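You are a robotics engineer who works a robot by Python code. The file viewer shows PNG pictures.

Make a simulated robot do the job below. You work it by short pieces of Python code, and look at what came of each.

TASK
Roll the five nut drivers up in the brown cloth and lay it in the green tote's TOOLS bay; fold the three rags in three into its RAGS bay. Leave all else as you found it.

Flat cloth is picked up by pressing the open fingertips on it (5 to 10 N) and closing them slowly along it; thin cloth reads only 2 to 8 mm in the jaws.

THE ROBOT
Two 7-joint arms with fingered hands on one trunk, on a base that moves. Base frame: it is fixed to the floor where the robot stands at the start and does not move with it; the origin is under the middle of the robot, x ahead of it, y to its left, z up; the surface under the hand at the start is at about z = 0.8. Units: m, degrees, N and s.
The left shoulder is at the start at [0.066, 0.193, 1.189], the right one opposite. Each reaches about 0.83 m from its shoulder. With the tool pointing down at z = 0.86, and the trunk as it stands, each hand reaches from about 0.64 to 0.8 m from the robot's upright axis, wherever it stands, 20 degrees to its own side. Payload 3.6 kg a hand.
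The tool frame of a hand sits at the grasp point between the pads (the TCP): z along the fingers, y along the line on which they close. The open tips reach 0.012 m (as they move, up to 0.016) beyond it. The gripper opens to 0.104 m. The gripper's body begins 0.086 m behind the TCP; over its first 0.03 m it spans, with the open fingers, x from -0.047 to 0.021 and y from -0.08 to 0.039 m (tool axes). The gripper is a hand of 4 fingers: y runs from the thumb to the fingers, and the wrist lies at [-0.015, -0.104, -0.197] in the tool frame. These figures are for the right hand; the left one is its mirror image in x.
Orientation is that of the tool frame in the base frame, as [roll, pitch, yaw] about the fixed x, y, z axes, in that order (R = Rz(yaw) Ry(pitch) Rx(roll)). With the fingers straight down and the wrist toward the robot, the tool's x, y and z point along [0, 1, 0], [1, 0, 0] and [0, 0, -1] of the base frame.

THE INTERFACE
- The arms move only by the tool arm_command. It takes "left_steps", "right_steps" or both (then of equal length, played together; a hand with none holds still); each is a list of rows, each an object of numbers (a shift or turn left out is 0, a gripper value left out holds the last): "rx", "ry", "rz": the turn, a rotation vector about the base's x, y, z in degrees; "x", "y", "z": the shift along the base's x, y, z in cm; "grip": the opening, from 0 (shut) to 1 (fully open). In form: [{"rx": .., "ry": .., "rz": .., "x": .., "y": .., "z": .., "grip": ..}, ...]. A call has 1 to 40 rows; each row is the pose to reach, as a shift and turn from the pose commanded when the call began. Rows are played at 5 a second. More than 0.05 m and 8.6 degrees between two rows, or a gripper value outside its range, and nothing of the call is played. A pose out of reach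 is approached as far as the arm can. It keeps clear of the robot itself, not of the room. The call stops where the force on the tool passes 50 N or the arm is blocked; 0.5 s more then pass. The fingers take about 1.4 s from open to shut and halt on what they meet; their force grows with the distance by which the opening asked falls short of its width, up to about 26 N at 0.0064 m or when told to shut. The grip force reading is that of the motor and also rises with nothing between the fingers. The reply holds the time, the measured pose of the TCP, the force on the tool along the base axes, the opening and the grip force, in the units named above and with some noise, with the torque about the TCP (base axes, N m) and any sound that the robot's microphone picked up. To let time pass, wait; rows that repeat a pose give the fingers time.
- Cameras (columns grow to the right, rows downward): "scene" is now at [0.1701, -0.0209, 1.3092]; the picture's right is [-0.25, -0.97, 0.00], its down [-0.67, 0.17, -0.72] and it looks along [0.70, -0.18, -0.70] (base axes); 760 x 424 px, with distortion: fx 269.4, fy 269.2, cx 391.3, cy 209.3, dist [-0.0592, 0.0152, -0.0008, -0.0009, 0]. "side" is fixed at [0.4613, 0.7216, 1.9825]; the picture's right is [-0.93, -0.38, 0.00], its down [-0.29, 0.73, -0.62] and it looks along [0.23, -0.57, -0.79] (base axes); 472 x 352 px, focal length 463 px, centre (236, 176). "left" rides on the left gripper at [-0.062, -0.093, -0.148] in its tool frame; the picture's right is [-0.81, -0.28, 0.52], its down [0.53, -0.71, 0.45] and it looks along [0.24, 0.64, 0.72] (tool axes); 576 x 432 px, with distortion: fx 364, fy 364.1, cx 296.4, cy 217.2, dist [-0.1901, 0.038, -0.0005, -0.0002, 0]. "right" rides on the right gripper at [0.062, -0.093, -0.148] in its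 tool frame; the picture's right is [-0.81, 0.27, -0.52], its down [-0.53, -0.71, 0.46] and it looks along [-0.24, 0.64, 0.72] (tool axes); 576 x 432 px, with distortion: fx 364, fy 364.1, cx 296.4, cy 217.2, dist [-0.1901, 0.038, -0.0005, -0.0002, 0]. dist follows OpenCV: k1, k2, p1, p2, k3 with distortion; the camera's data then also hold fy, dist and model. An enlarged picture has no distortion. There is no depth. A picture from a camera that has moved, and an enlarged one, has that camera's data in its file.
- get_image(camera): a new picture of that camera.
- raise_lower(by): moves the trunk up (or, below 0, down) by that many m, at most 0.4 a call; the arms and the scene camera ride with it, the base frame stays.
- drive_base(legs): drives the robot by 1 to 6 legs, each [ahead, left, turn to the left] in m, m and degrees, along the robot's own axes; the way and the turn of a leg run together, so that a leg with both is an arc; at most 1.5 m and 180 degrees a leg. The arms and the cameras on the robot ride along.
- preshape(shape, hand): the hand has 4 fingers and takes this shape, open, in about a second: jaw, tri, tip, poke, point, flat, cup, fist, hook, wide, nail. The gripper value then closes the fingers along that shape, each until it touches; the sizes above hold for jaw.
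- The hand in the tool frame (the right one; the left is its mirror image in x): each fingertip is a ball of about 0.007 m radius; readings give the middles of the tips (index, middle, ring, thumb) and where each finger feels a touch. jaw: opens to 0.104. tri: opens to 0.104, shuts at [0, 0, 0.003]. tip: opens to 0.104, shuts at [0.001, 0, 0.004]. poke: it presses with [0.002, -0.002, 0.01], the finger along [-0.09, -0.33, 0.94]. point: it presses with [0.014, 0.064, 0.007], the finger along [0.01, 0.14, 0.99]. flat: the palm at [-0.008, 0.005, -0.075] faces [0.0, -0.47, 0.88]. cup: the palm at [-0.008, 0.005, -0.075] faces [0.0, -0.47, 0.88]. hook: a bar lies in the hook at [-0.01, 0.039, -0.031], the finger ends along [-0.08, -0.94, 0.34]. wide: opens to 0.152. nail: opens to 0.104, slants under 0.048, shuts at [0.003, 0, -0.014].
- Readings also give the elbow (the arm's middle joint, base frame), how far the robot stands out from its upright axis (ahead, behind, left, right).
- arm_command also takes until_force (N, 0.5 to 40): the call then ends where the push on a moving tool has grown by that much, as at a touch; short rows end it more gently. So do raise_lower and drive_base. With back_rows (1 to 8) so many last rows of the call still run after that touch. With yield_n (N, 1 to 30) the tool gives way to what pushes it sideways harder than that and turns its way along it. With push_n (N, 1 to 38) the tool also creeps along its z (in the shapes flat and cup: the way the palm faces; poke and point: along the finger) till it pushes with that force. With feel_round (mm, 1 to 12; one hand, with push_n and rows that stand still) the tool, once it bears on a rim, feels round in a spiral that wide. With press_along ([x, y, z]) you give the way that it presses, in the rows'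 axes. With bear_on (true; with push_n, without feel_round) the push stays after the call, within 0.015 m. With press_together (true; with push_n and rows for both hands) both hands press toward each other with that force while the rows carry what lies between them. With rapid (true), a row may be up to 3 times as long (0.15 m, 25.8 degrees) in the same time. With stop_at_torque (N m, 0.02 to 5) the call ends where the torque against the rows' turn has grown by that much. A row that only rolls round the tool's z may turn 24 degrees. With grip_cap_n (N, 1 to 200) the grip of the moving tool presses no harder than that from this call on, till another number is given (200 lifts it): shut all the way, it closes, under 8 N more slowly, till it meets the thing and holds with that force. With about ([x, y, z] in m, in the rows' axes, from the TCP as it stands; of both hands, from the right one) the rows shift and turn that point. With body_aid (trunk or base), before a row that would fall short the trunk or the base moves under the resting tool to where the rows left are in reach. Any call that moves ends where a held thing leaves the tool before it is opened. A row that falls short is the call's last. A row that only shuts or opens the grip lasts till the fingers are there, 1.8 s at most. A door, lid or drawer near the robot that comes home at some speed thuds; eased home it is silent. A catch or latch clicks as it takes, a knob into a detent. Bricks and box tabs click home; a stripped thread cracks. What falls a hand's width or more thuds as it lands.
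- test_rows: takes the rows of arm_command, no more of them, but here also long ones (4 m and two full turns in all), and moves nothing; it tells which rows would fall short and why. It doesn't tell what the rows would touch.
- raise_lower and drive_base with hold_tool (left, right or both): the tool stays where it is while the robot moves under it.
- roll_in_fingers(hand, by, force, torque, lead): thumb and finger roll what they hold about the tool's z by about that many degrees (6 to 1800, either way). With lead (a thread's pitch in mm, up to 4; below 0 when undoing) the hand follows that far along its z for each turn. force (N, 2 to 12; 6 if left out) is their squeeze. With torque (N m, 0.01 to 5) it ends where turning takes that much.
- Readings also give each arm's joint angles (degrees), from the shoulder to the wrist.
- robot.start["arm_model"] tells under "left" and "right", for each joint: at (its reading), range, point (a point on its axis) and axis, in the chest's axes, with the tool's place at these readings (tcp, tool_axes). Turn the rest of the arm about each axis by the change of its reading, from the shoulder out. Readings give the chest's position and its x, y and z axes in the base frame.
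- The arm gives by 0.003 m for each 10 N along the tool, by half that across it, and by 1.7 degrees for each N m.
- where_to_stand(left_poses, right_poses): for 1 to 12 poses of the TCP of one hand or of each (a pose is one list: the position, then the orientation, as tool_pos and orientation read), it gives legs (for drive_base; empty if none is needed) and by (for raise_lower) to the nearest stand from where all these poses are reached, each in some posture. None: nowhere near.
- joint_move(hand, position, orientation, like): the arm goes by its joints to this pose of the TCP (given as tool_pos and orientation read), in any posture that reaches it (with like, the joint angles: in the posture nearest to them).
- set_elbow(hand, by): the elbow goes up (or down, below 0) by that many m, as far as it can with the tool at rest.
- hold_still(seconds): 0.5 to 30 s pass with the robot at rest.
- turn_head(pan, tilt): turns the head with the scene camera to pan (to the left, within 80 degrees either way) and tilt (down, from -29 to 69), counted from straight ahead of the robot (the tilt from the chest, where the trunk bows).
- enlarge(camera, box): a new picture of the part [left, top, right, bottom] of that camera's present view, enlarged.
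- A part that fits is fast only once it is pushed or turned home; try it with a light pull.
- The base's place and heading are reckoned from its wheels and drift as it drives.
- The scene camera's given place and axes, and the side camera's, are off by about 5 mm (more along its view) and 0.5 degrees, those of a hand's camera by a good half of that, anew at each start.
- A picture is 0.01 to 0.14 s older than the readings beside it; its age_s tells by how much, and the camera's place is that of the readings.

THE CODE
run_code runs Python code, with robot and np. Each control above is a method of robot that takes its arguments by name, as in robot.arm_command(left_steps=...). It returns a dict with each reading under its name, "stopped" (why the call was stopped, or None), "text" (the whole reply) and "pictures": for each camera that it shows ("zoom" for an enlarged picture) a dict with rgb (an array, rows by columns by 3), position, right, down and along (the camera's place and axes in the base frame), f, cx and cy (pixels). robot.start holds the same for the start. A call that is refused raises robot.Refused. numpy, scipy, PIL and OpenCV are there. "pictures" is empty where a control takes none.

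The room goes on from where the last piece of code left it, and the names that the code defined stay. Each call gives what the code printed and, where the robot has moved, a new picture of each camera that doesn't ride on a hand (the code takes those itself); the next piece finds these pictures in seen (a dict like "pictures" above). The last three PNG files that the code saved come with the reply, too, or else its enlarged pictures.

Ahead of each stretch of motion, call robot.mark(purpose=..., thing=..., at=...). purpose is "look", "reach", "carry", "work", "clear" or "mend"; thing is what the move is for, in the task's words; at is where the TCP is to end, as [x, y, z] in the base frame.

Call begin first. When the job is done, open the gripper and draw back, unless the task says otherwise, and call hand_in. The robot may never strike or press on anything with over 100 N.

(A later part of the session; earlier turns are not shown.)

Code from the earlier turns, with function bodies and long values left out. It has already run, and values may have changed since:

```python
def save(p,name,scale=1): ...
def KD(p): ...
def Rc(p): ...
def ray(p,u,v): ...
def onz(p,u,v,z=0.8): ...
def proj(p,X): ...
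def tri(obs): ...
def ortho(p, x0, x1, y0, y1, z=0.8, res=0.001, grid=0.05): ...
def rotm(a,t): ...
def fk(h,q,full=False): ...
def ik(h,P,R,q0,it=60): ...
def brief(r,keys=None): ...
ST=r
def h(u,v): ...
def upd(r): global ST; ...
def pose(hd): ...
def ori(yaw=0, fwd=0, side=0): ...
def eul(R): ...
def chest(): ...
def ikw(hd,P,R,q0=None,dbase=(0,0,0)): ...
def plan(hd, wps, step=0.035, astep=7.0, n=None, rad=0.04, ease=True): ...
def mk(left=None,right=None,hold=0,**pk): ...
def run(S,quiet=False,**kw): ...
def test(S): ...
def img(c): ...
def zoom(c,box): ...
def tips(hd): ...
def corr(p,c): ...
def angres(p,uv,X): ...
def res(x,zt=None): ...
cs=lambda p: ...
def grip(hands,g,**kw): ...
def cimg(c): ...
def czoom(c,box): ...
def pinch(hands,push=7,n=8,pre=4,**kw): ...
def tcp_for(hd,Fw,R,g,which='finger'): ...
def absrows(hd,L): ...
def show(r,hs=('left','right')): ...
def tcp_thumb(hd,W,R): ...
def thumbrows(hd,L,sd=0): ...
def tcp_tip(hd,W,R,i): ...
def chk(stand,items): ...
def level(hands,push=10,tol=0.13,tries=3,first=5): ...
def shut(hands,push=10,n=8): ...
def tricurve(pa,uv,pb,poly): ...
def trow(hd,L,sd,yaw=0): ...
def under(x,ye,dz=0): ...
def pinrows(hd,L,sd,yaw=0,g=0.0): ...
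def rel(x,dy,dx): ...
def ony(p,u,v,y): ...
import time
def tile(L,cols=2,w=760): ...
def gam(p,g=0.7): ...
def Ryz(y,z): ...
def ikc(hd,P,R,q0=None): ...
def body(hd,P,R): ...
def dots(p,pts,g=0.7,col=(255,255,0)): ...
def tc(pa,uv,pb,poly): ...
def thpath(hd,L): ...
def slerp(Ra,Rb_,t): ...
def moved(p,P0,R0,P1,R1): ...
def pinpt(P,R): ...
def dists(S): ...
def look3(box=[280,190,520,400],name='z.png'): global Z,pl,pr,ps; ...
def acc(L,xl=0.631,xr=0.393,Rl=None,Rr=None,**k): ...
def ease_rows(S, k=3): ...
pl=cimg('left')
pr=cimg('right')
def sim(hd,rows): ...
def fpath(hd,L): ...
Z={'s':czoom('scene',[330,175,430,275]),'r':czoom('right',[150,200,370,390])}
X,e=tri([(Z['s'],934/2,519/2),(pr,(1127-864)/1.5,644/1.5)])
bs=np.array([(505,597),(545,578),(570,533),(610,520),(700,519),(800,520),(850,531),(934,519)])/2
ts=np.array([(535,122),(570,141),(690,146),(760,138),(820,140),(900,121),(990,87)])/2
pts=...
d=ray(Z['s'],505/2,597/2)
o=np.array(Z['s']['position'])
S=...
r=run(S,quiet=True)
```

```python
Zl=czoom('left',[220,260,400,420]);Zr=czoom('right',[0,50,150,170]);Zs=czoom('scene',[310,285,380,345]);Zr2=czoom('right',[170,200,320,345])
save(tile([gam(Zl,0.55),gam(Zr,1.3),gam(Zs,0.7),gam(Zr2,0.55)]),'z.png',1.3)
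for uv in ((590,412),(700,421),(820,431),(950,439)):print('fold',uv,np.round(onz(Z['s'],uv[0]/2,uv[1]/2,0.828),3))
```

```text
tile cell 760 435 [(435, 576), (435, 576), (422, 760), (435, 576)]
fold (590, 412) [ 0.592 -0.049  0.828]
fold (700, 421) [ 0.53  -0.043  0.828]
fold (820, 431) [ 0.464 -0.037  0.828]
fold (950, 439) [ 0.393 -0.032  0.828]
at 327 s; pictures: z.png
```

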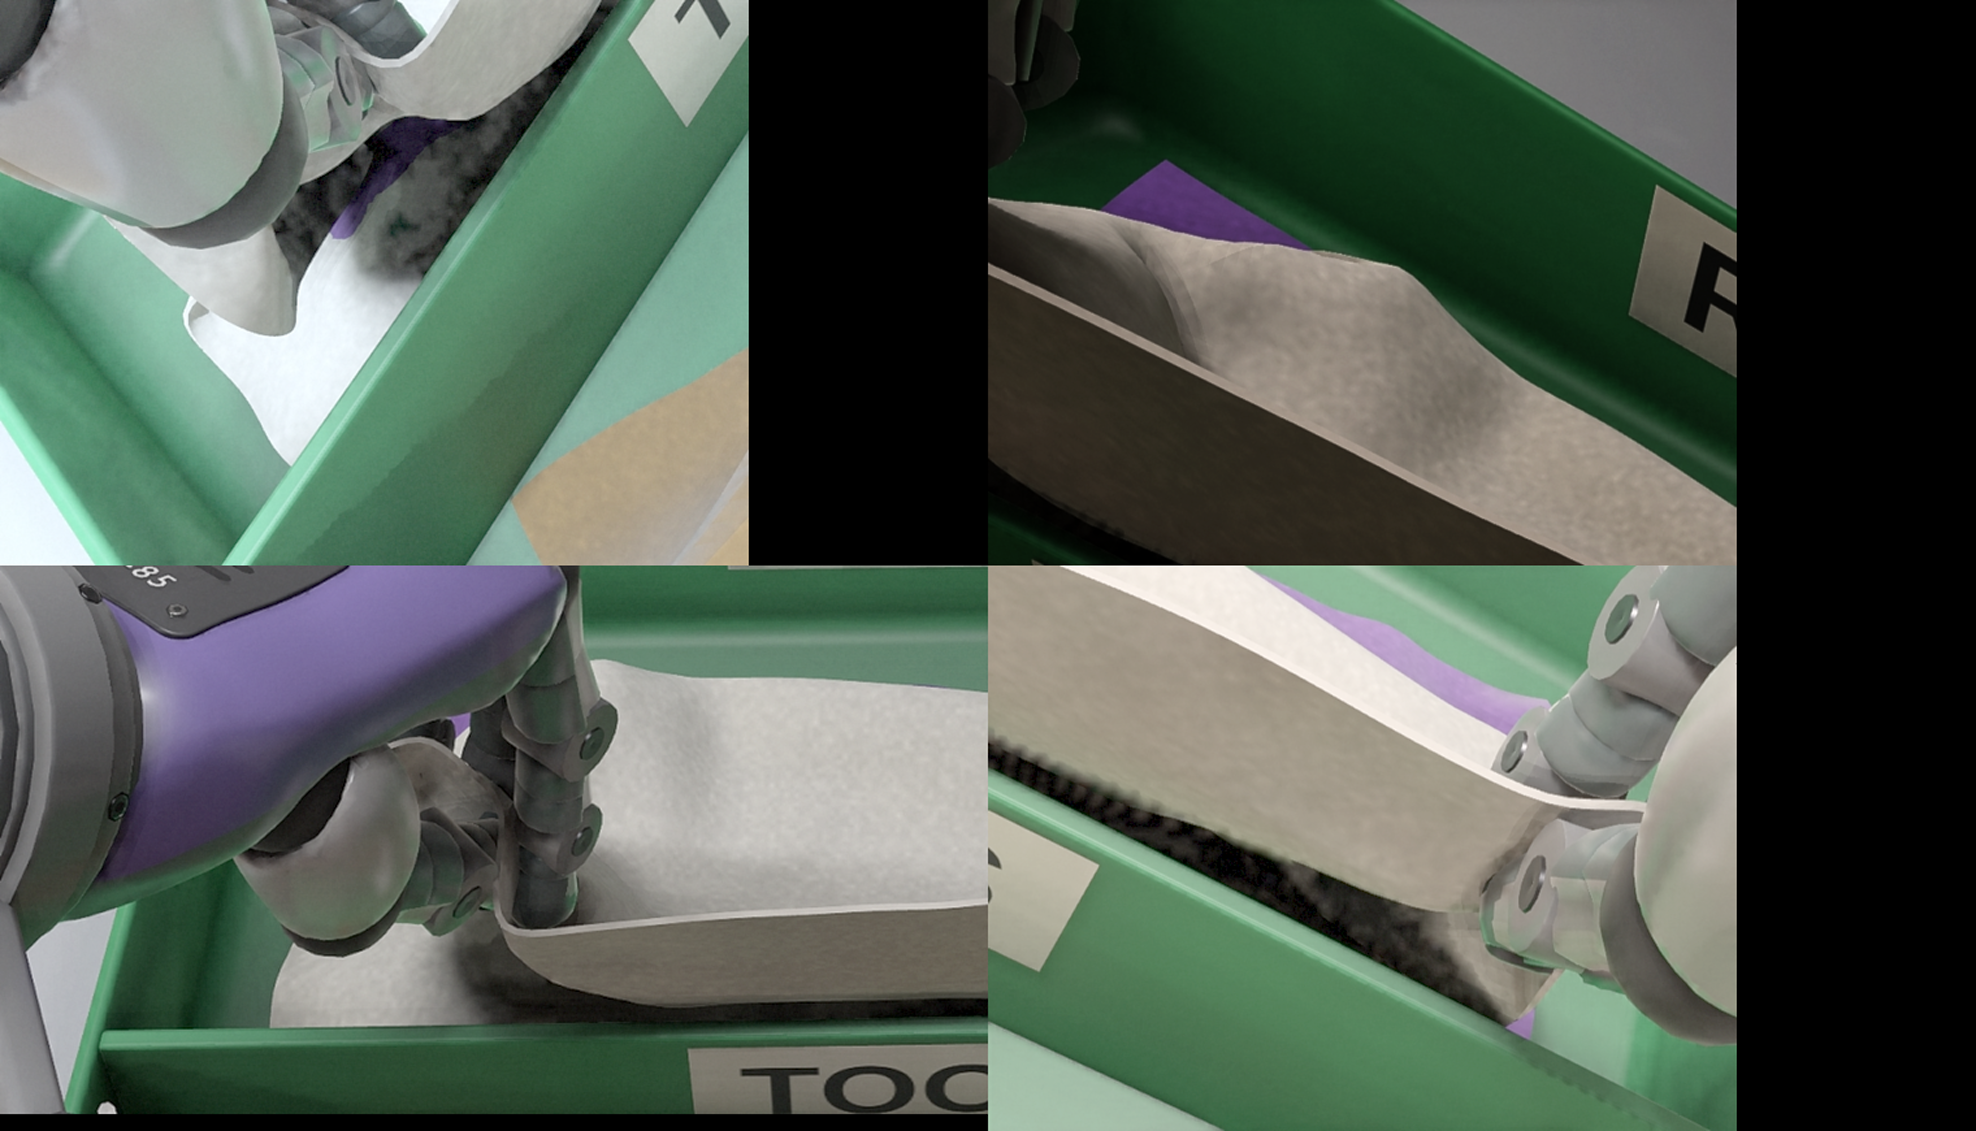

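```python
for nm,uv,zs in (('fold at left edge',(186,320),(0.812,0.82,0.83)),('edge',(240,400),(0.81,)),('edge',(290,465),(0.806,)),('lobe',(292,330),(0.83,0.84,0.85)),('lobe2',(225,322),(0.83,0.84,0.85))):
    print(nm,[np.round(onz(Zl,uv[0]/1.3,uv[1]/1.3,z),3) for z in zs])
for uv in ((1400,268),(1250,243),(1100,212),(990,198),(1520,378),(1735,505)):
    print('far outline',uv,[np.round(onz(Zr,(uv[0]-988)/1.3,uv[1]/1.3,z),3) for z in (0.825,0.84)])
print('hump',tri([(Zr,(1400-988)/1.3,268/1.3),(Zs,600/1.3,(659-566)/1.3)]))
print('left edge scene',[np.round(onz(Zs,u/1.3,(v-566)/1.3,0.812),3) for u,v in ((272,1020),(290,945))])
```

```text
fold at left edge [array([ 0.655, -0.015,  0.812]), array([ 0.654, -0.008,  0.82 ]), array([0.652, 0.   , 0.83 ])]
edge [array([0.658, 0.009, 0.81 ])]
edge [array([0.66 , 0.026, 0.806])]
lobe [array([0.638, 0.024, 0.83 ]), array([0.636, 0.031, 0.84 ]), array([0.635, 0.038, 0.85 ])]
lobe2 [array([0.646, 0.009, 0.83 ]), array([0.644, 0.017, 0.84 ]), array([0.643, 0.025, 0.85 ])]
far outline (1400, 268) [array([ 0.597, -0.054,  0.825]), array([ 0.586, -0.038,  0.84 ])]
far outline (1250, 243) [array([ 0.616, -0.039,  0.825]), array([ 0.604, -0.024,  0.84 ])]
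far outline (1100, 212) [array([ 0.634, -0.026,  0.825]), array([ 0.62 , -0.012,  0.84 ])]
far outline (990, 198) [array([ 0.644, -0.016,  0.825]), array([ 0.63 , -0.002,  0.84 ])]
far outline (1520, 378) [array([ 0.564, -0.044,  0.825]), array([ 0.555, -0.028,  0.84 ])]
far outline (1735, 505) [array([ 0.516, -0.043,  0.825]), array([ 0.51 , -0.028,  0.84 ])]
hump (array([ 0.5925, -0.0474,  0.8313]), [0.0001, 0.0001])
left edge scene [array([0.658, 0.034, 0.812]), array([0.658, 0.016, 0.812])]
at 327 s; pictures: none, as the robot has not moved
```

```python
S=acc([(0.052,0.884,0.004),(0.032,0.866,0.004),(-0.014,0.846,0.002)],xl=0.597,xr=0.398,step=0.009,rad=0.008,Rl=ori(-24,2,-4),Rr=ori(0,2,4))
r=run(S,quiet=True);show(r)
look3()
```

```text
left F [0.5, 0.5, 0.4] T [-0.06, 0.1, 0.0] touch None w 0.0 gf 25.9 ori [178.1, 3.9, -24.0] pos [0.5972, -0.0136, 0.8464]
right F [0.2, 0.6, 0.0] T [-0.09, -0.04, 0.03] touch None w 0.0 gf 25.8 ori [177.8, -3.5, 0.0] pos [0.3982, -0.0124, 0.8462]
tile cell 576 432 [(432, 576), (432, 576)]
at 330 s; pictures: scene, side, z.png, lr.png
```

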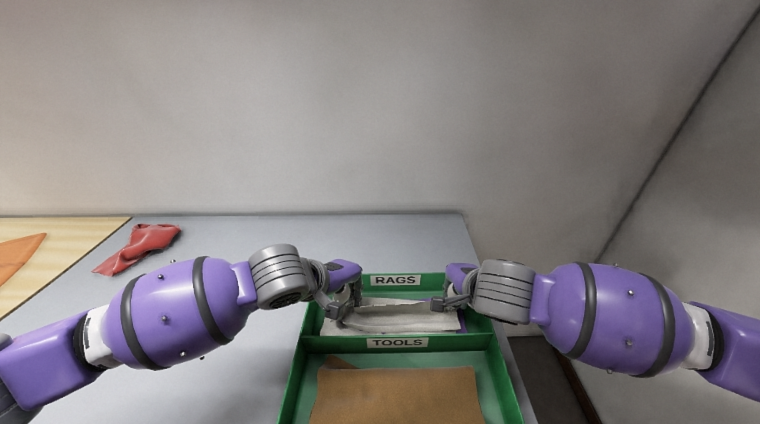

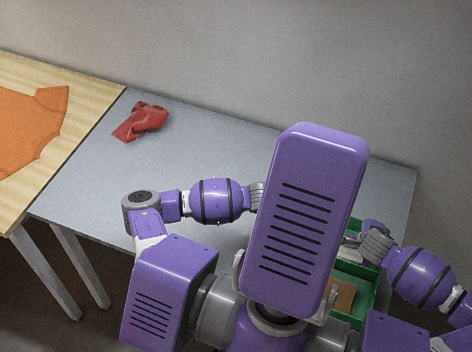

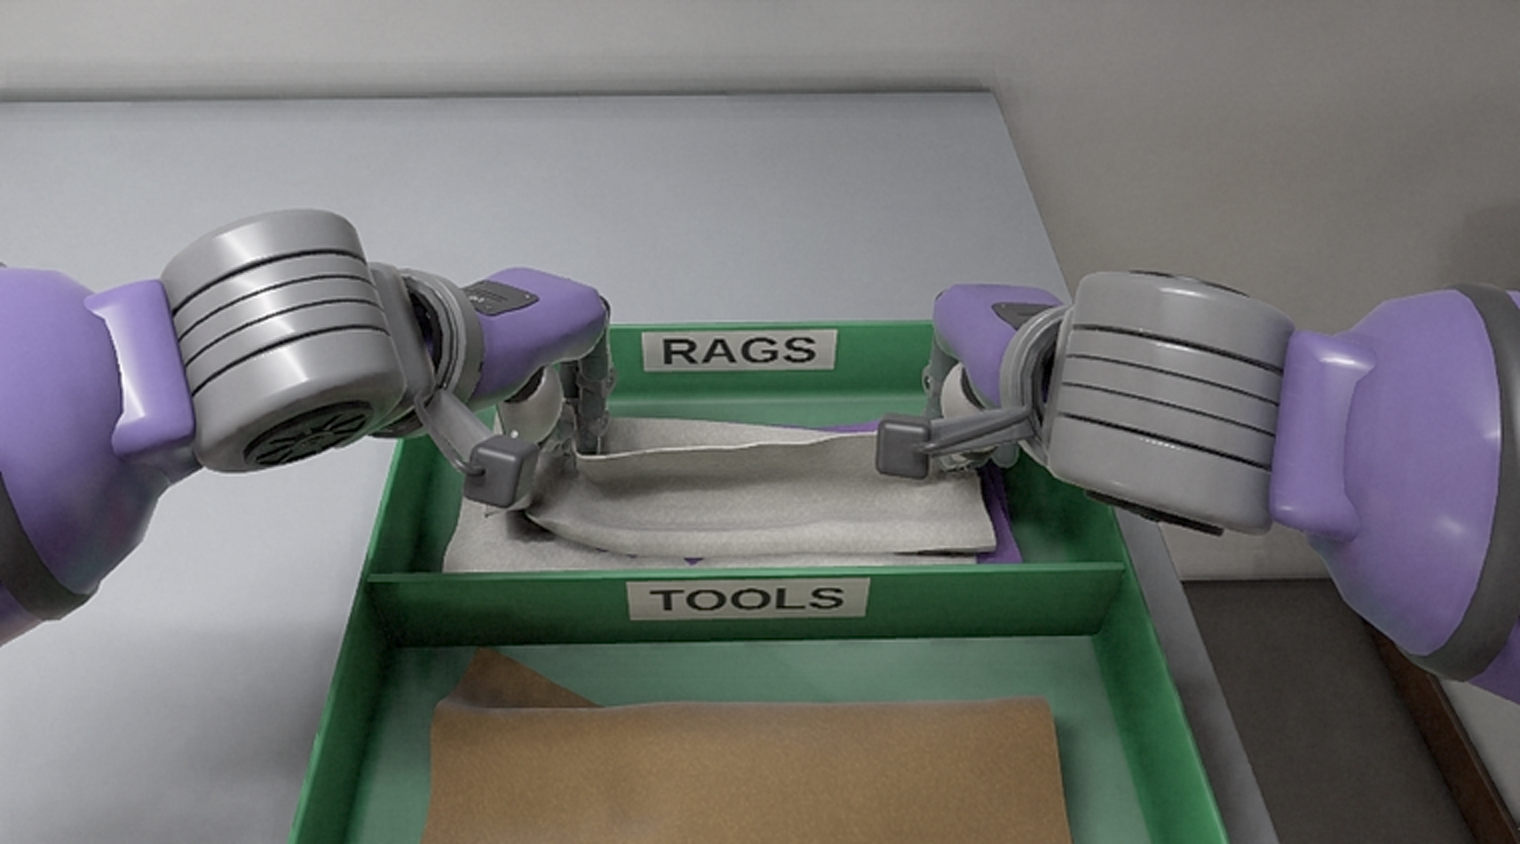

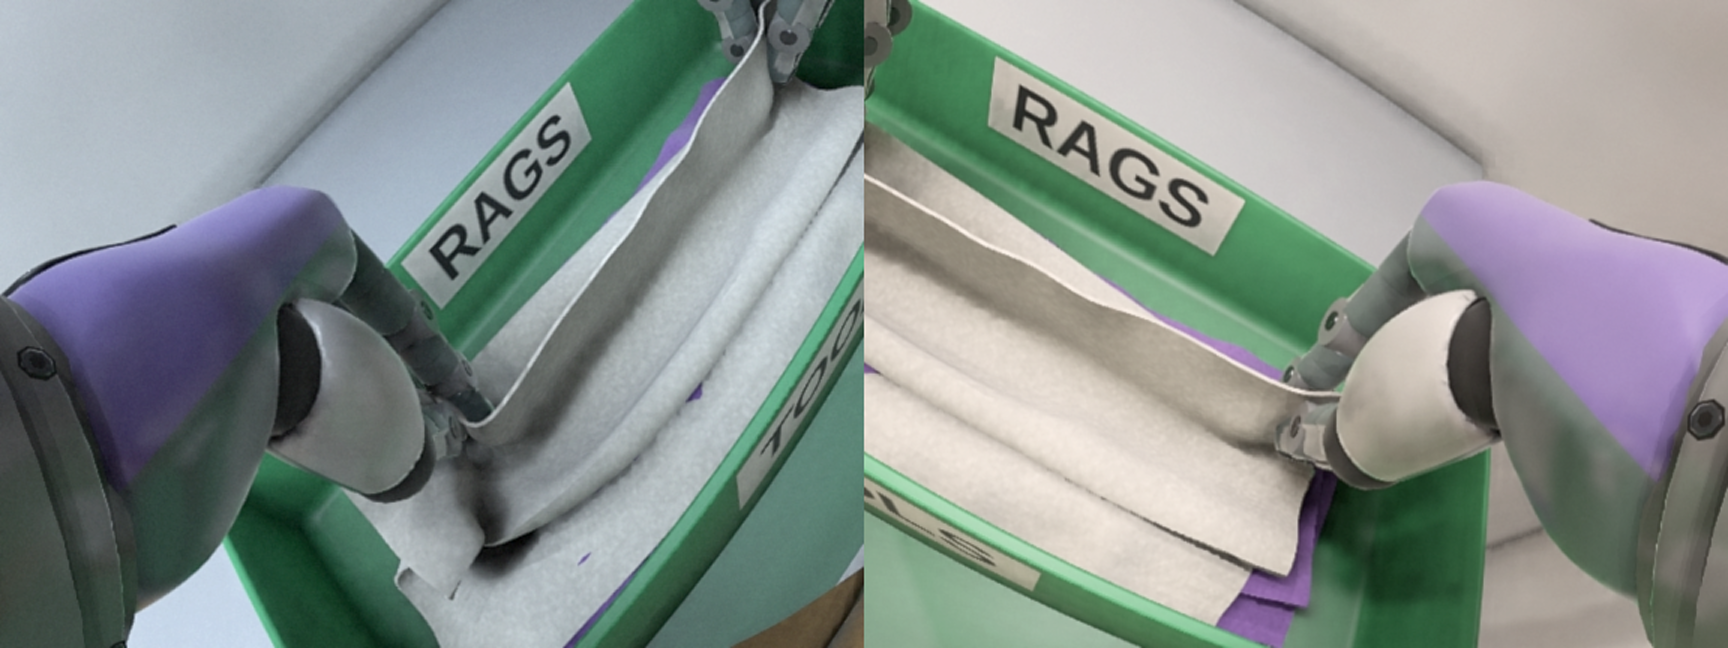

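```python
Zs=czoom('scene',[315,275,385,335]);Zr=czoom('right',[0,0,110,140]);Zl=czoom('left',[200,230,400,420]);Zd=czoom('side',[290,200,400,290])
save(tile([gam(Zs,0.7),gam(Zl,0.7),gam(Zr,0.8),gam(Zd,0.8)]),'z.png',1.3)
print(np.round(tips('left'),4),ST['left_fingertips'],ST['right_fingertips'])
```

```text
tile cell 760 435 [(422, 760), (435, 576), (435, 576), (352, 472)]
[[ 0.5885 -0.0165  0.8425]
 [ 0.6038 -0.0268  0.8398]
 [ 0.6228 -0.0264  0.844 ]
 [ 0.5999 -0.0184  0.848 ]] [[-0.0065, 0.0061, 0.0046], [0.0118, 0.0092, 0.0061], [0.0287, 0.0013, 0.0005], [0.0043, 0.0034, -0.0018]] [[0.0066, 0.005, 0.0045], [-0.0133, 0.0011, 0.0036], [-0.0279, 0.0, -0.0002], [-0.0014, -0.0009, 0.0014]]
at 330 s; pictures: z.png
```

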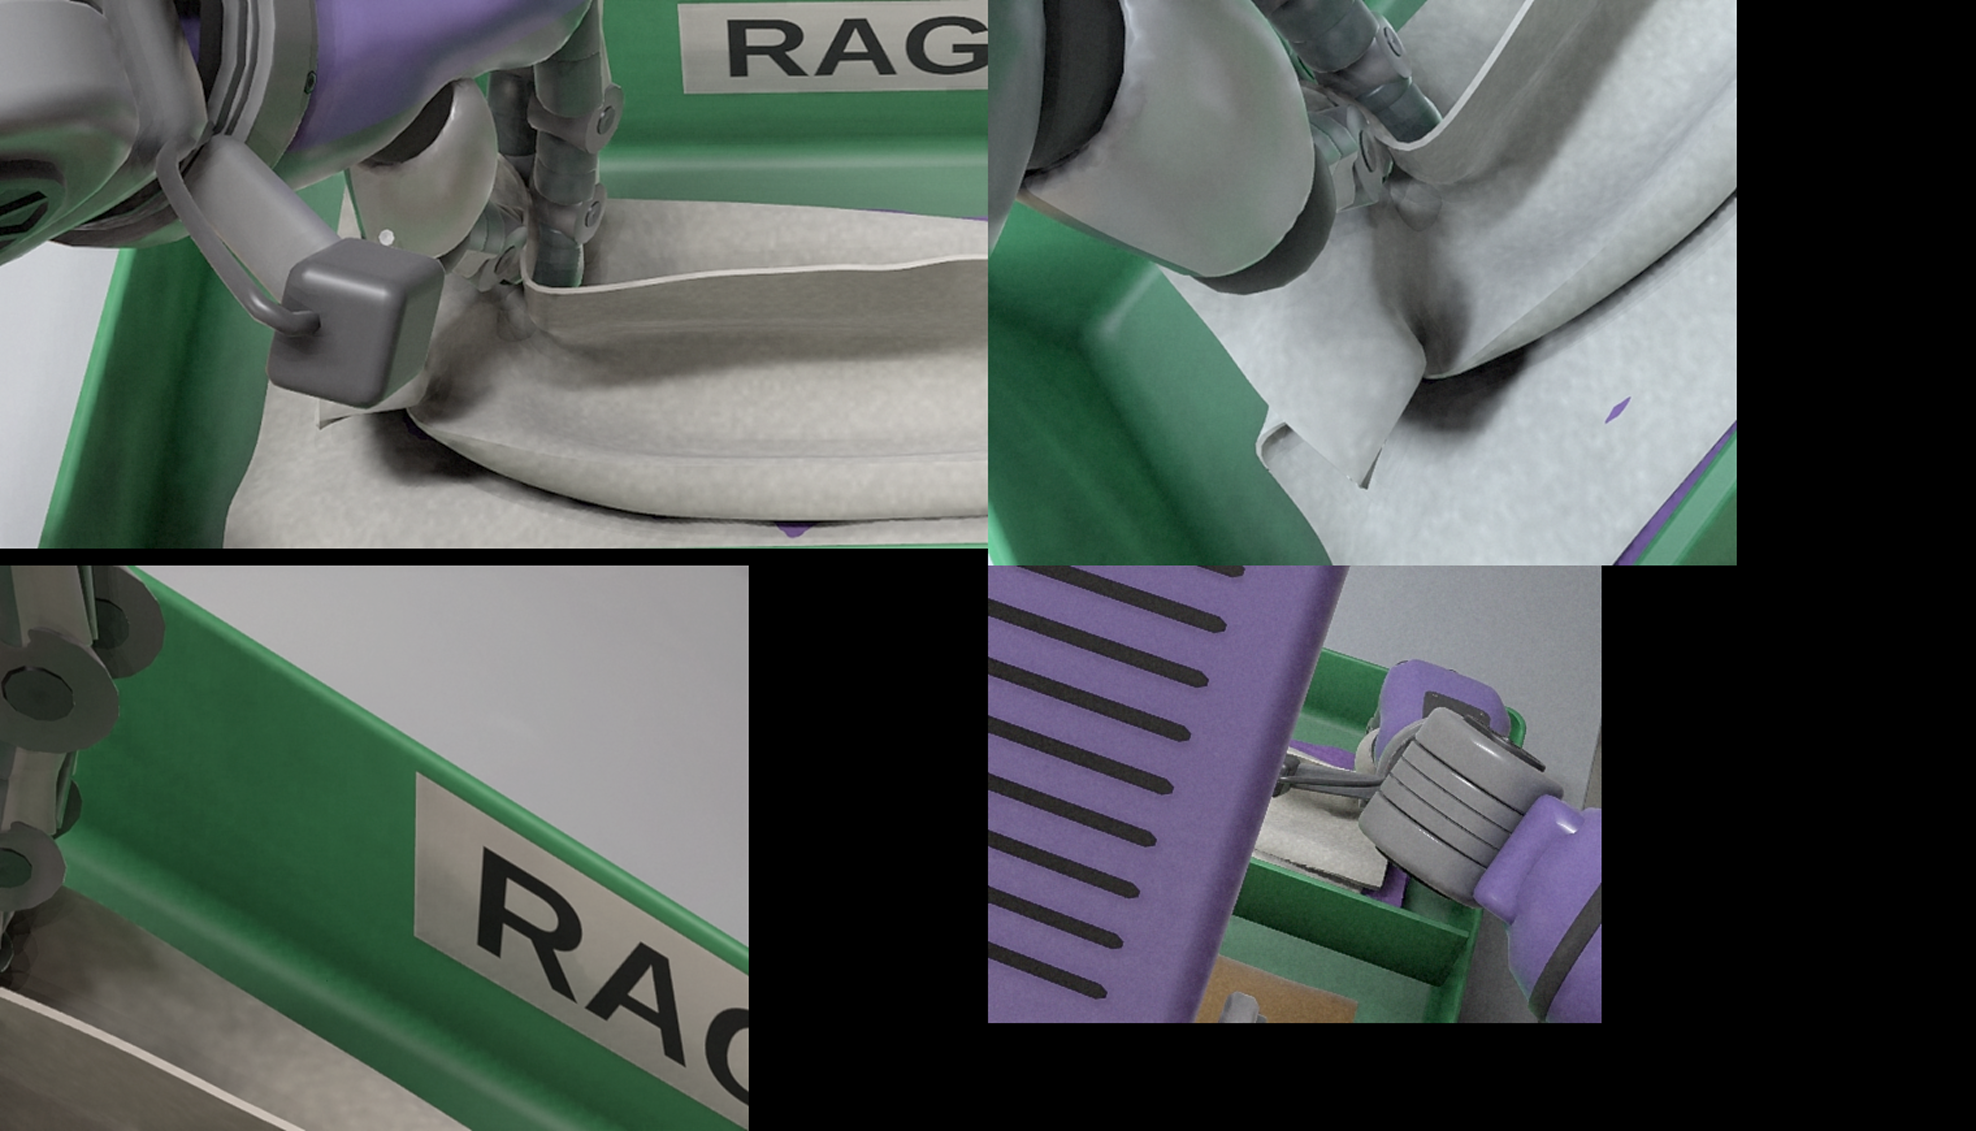

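```python
print('N',np.round(ony(Zs,345/1.3,175/1.3,-0.02),3),np.round(ony(Zs,345/1.3,175/1.3,-0.03),3))
robot.mark(purpose='mend',thing='white rag, shift the left grip to its corner and lay it again',at=[0.626,-0.016,0.848])
Lr=[([0.597,-0.014,0.846],ori(-24,2,-4),0.06),([0.598,-0.014,0.846],ori(-22,2,-4),0.13),([0.605,-0.015,0.846],ori(-18,2,-3),0.14),([0.613,-0.016,0.847],ori(-13,2,-3),0.14),([0.621,-0.017,0.847],ori(-9,2,-2),0.14),([0.627,-0.017,0.847],ori(-6,2,-2),0.14)]
r=run({'left_steps':absrows('left',Lr)},quiet=True);show(r,['left'])
Zs=czoom('scene',[305,275,375,335]);Zl=czoom('left',[220,210,420,400]);Zr=czoom('right',[0,0,110,140])
save(tile([gam(Zs,0.7),gam(Zl,0.7),gam(Zr,0.8)]),'z.png',1.3)
```

```text
N [ 0.634 -0.02   0.871] [ 0.637 -0.03   0.858]
left F [0.2, 0.1, 0.0] T [-0.02, 0.01, 0.01] touch None w 0.0163 gf 0.0 ori [178.1, 2.1, -6.1] pos [0.627, -0.0172, 0.8466]
tile cell 760 435 [(422, 760), (435, 576), (435, 576)]
at 332 s; pictures: scene, side, z.png
```

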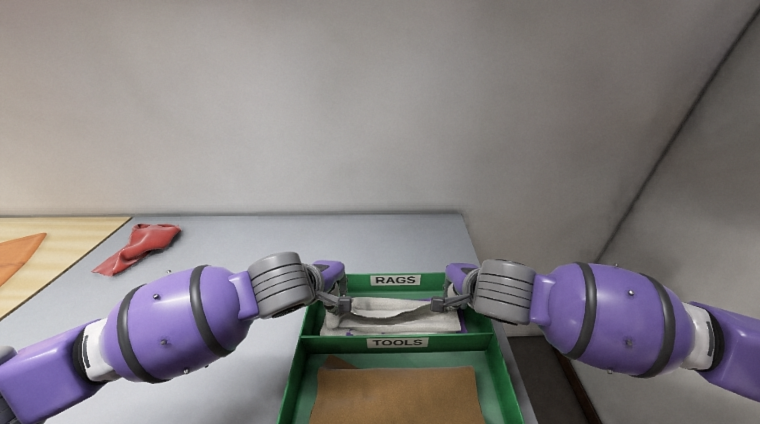

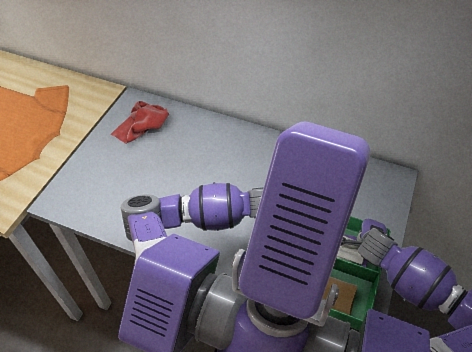

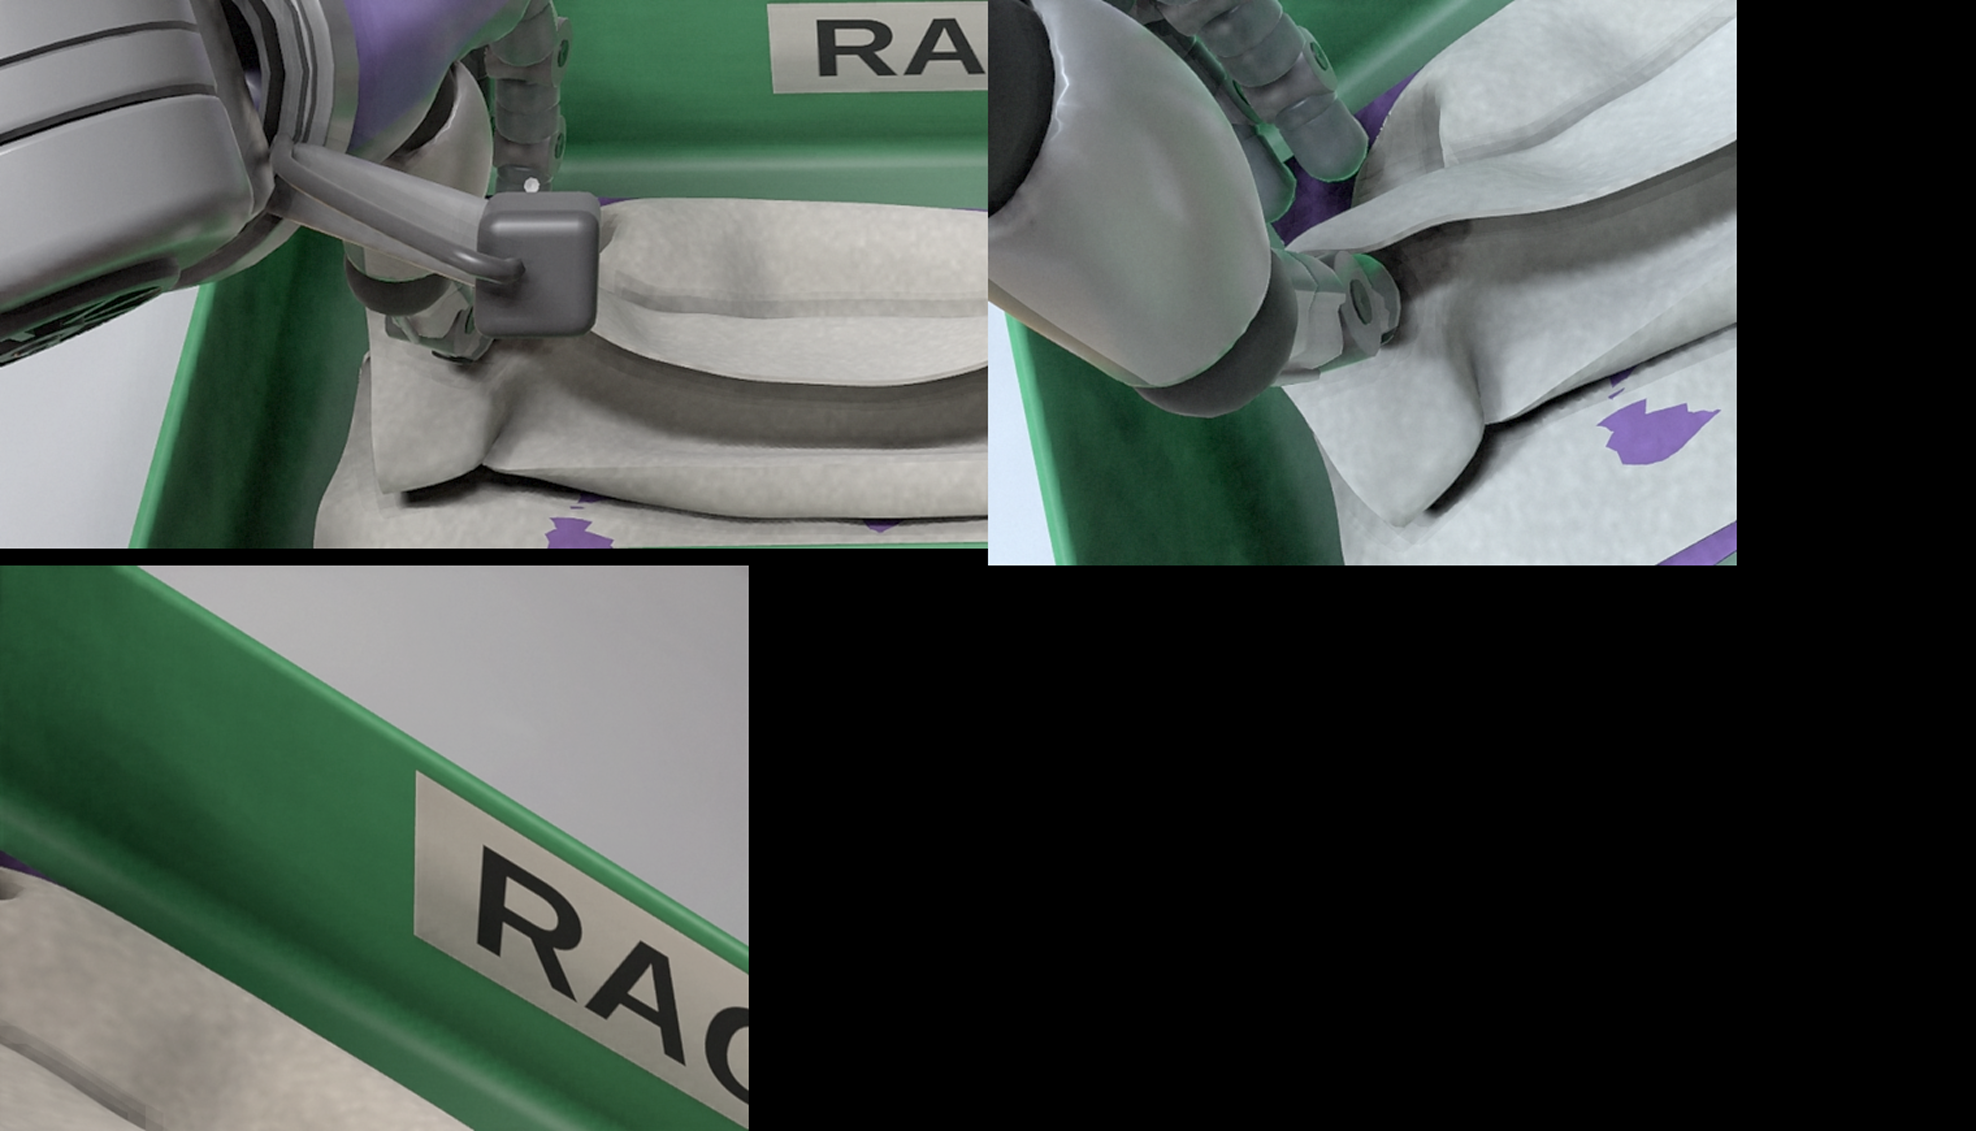

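```python
es=np.array([(560,318),(595,332),(660,360),(740,378),(860,385),(940,382),(985,370)])/1.3
for uv in ((1420,228),(1480,217),(1560,208),(1650,178),(1730,140)):
    print(uv,tc(Zl,((uv[0]-988)/1.3,uv[1]/1.3),Zs,es))
for uv in ((1288,247),(1350,250)):
    print(uv,[np.round(ony(Zl,(uv[0]-988)/1.3,uv[1]/1.3,y),3) for y in (-0.015,-0.008,0.0)])
print(np.round(tips('left'),4))
print('left edge',tc(Zl,((1300-988)/1.3,410/1.3),Zs,np.array([(368,310),(372,400),(385,492)])/1.3),tri([(Zl,(1403-988)/1.3,527/1.3),(Zs,385/1.3,492/1.3)]))
save(tile([gam(czoom('left',[260,270,350,350]),0.6),gam(czoom('scene',[318,298,352,325]),0.6)]),'z.png',1.3)
```

```text
(1420, 228) (array([ 0.6159, -0.0274,  0.8046]), 0.0026)
(1480, 217) (array([0.6007, 0.0049, 0.8521]), 0.0)
(1560, 208) (array([0.589 , 0.0204, 0.8704]), 0.0)
(1650, 178) (array([0.5767, 0.0169, 0.8558]), 0.0)
(1730, 140) (array([0.5636, 0.0146, 0.8468]), 0.0)
(1288, 247) [array([ 0.634, -0.015,  0.846]), array([ 0.63 , -0.008,  0.857]), array([0.626, 0.   , 0.869])]
(1350, 250) [array([ 0.627, -0.015,  0.833]), array([ 0.624, -0.008,  0.845]), array([0.62 , 0.   , 0.858])]
[[ 0.6189 -0.032   0.8437]
 [ 0.6353 -0.0336  0.8425]
 [ 0.6539 -0.0348  0.8451]
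 [ 0.6291 -0.0021  0.8433]]
left edge (array([0.6492, 0.0044, 0.8304]), 0.0) (array([0.6419, 0.0288, 0.8252]), [0.0, 0.0])
tile cell 760 435 [(435, 576), (422, 760)]
at 332 s; pictures: z.png
```

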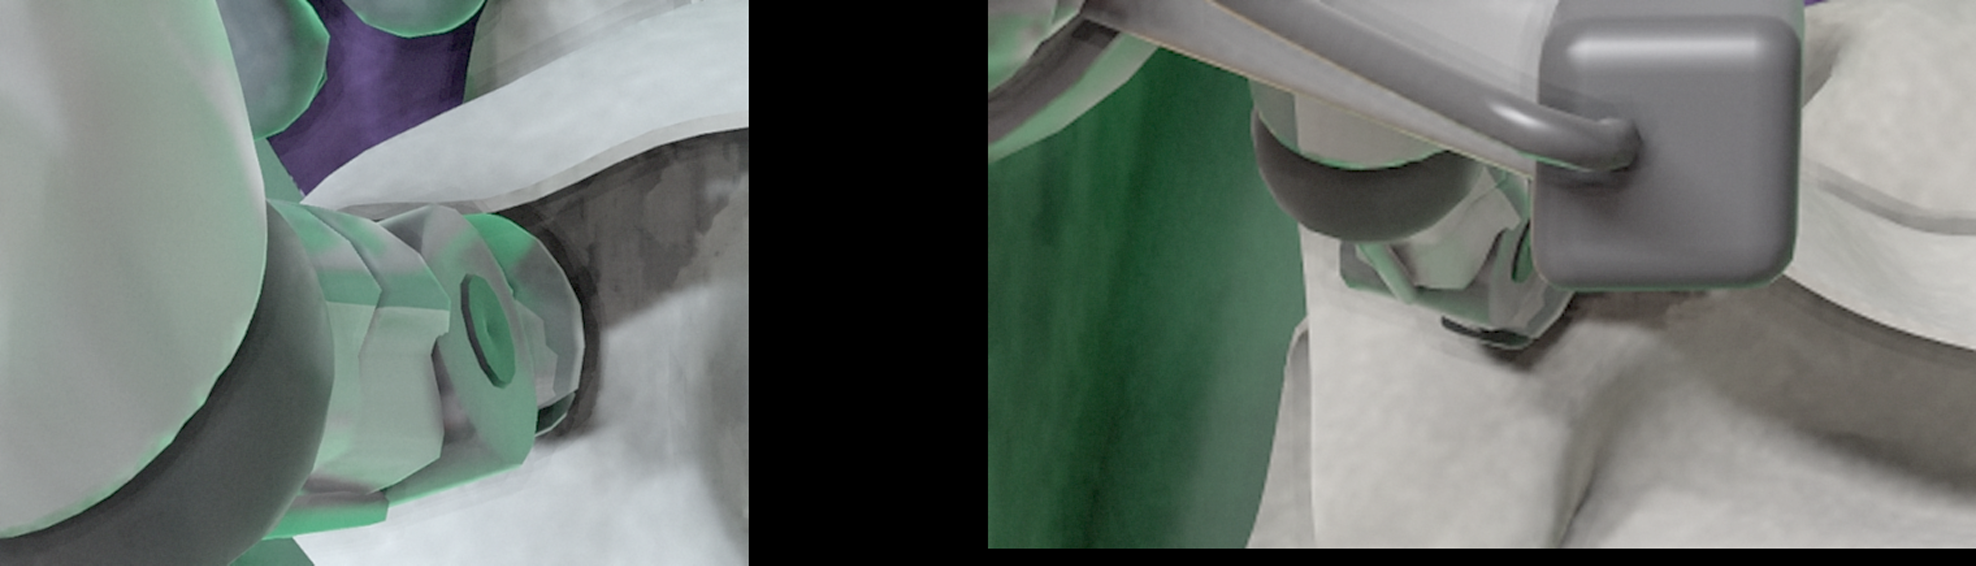

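```python
Rm=ori(-6,2,-2)
r=run({'left_steps':thpath('left',[([0.630,-0.003,0.8415],Rm,g) for g in (0.08,0.02,0.0,0.0,0.0)])},quiet=True,grip_cap_n=12);show(r,['left']);print(ST['left_fingertips'])
RLf=ori(-4,6,-2);RRf=ori(0,6,3)
S=acc([(0.012,0.868,0.0),(0.036,0.895,0.0)],xl=0.630,xr=0.398,step=0.010,rad=0.008)
r=run(S,quiet=True);show(r)
look3()
```

```text
left F [0.0, -0.2, 0.0] T [0.03, 0.0, 0.0] touch None w 0.0 gf 4.6 ori [178.1, 2.0, -6.2] pos [0.6289, -0.0099, 0.8449]
[[-0.007, 0.0061, 0.0047], [0.0123, 0.0013, 0.0065], [0.0282, -0.0002, 0.0005], [-0.0005, -0.0075, 0.0042]]
left F [0.1, -0.1, 0.2] T [0.03, 0.01, -0.02] touch None w 0.0 gf 12.4 ori [174.1, 1.7, -4.3] pos [0.6303, 0.0362, 0.8952]
right F [-0.3, 0.4, -0.2] T [-0.08, -0.07, 0.05] touch None w 0.0 gf 25.9 ori [174.1, -3.1, 0.2] pos [0.3976, 0.0362, 0.8948]
tile cell 576 432 [(432, 576), (432, 576)]
at 335 s; pictures: scene, side, z.png, lr.png
```

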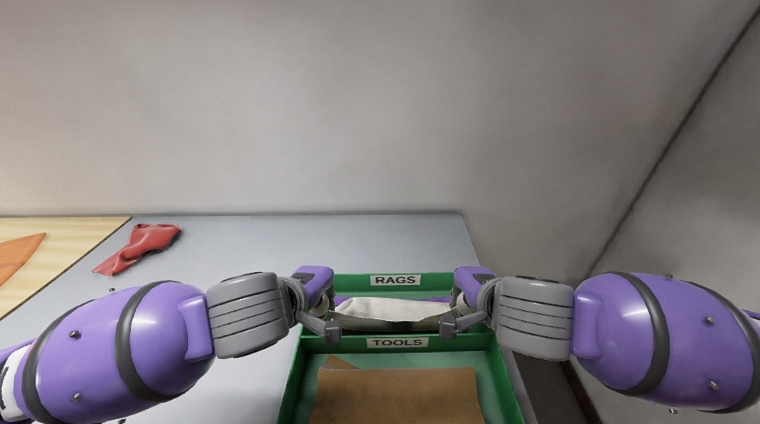

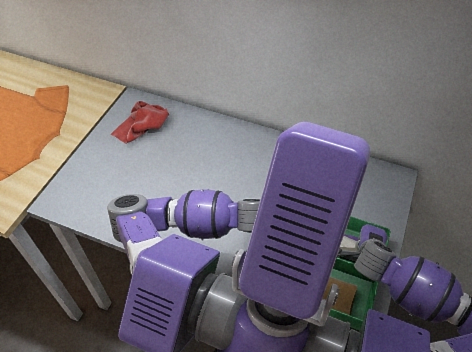

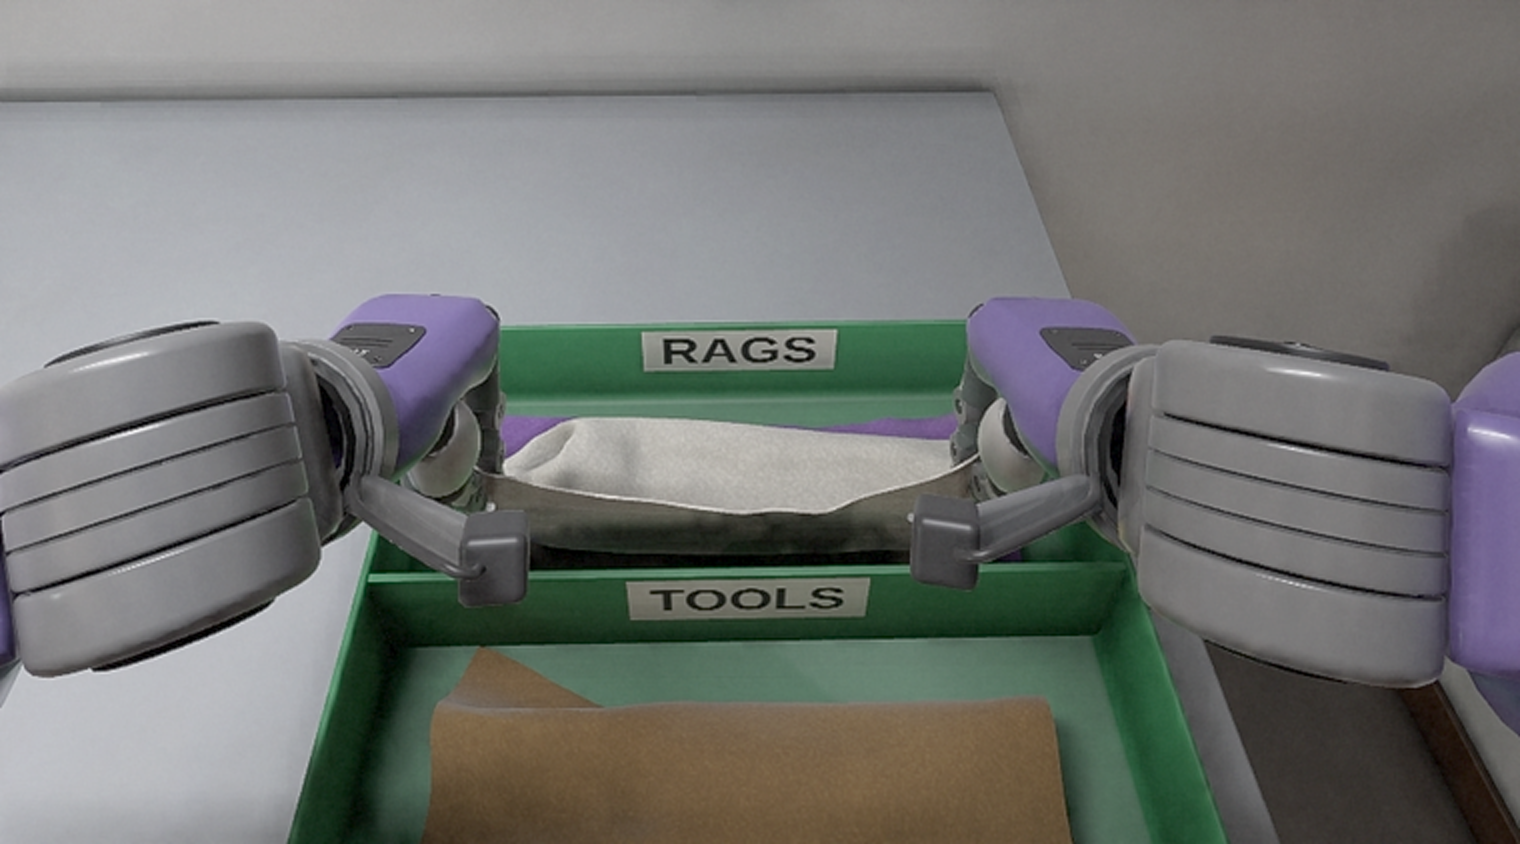

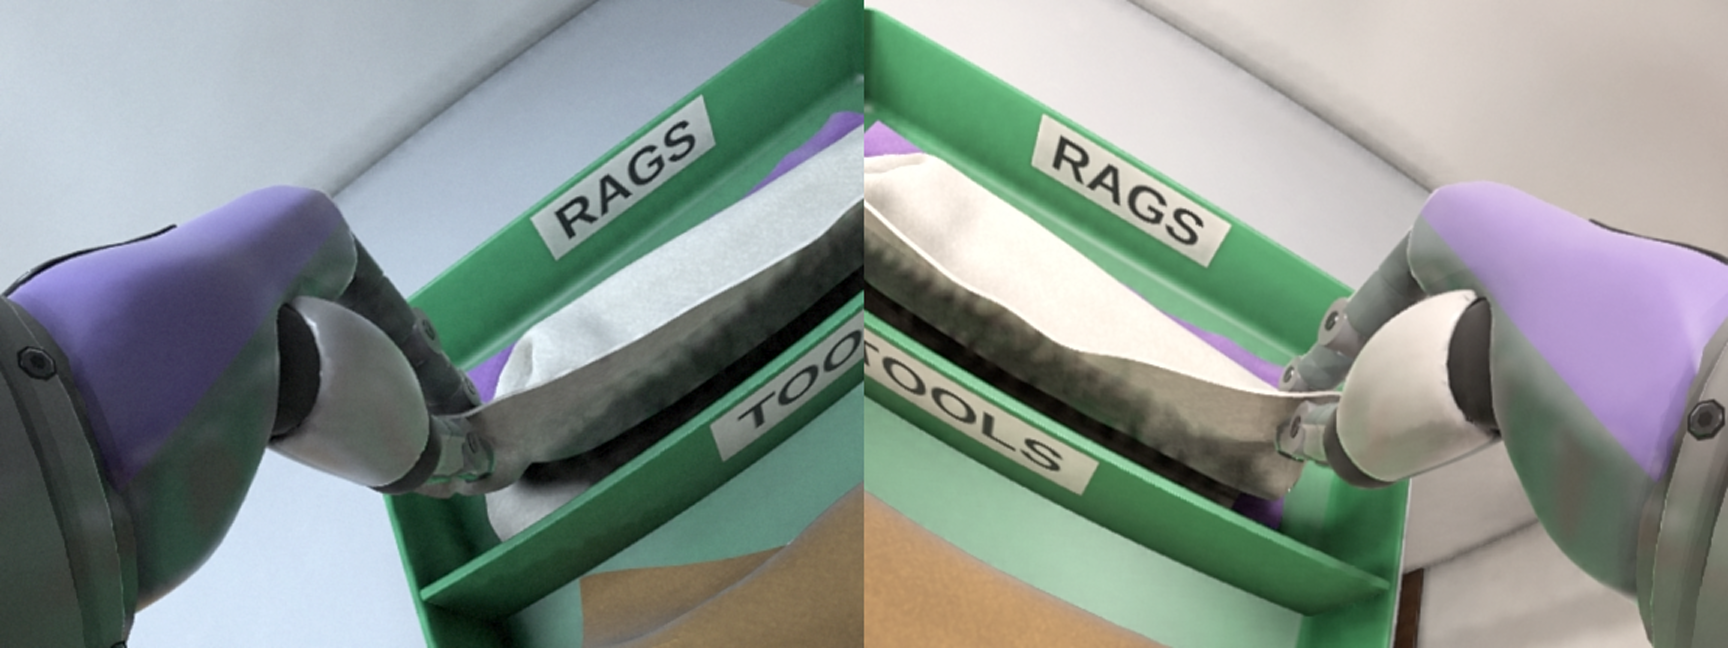

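```python
S=ease_rows(mk(left=[([0.631,-0.015,0.975],RLf,0.0),([0.630,0.005,1.035],RLf,0.0),([0.628,0.025,1.095],RLf,0.0)],right=[([0.396,-0.015,0.975],RRf,0.0),([0.392,0.005,1.035],RRf,0.0),([0.388,0.025,1.090],RRf,0.0)],step=0.014,rad=0.02),2)
r=run(S,quiet=True);show(r)
time.sleep(1)
look3([280,170,520,390])
```

```text
left F [-2.1, -0.1, -0.4] T [0.0, -0.03, 0.01] touch None w 0.0 gf 11.8 ori [173.7, 2.2, -3.7] pos [0.6282, 0.0247, 1.0946]
right F [1.7, 0.5, -0.1] T [-0.09, -0.06, 0.03] touch None w 0.0 gf 25.7 ori [174.2, -3.1, 0.2] pos [0.3887, 0.0245, 1.0903]
tile cell 576 432 [(432, 576), (432, 576)]
at 341 s; pictures: scene, side, z.png, lr.png
```

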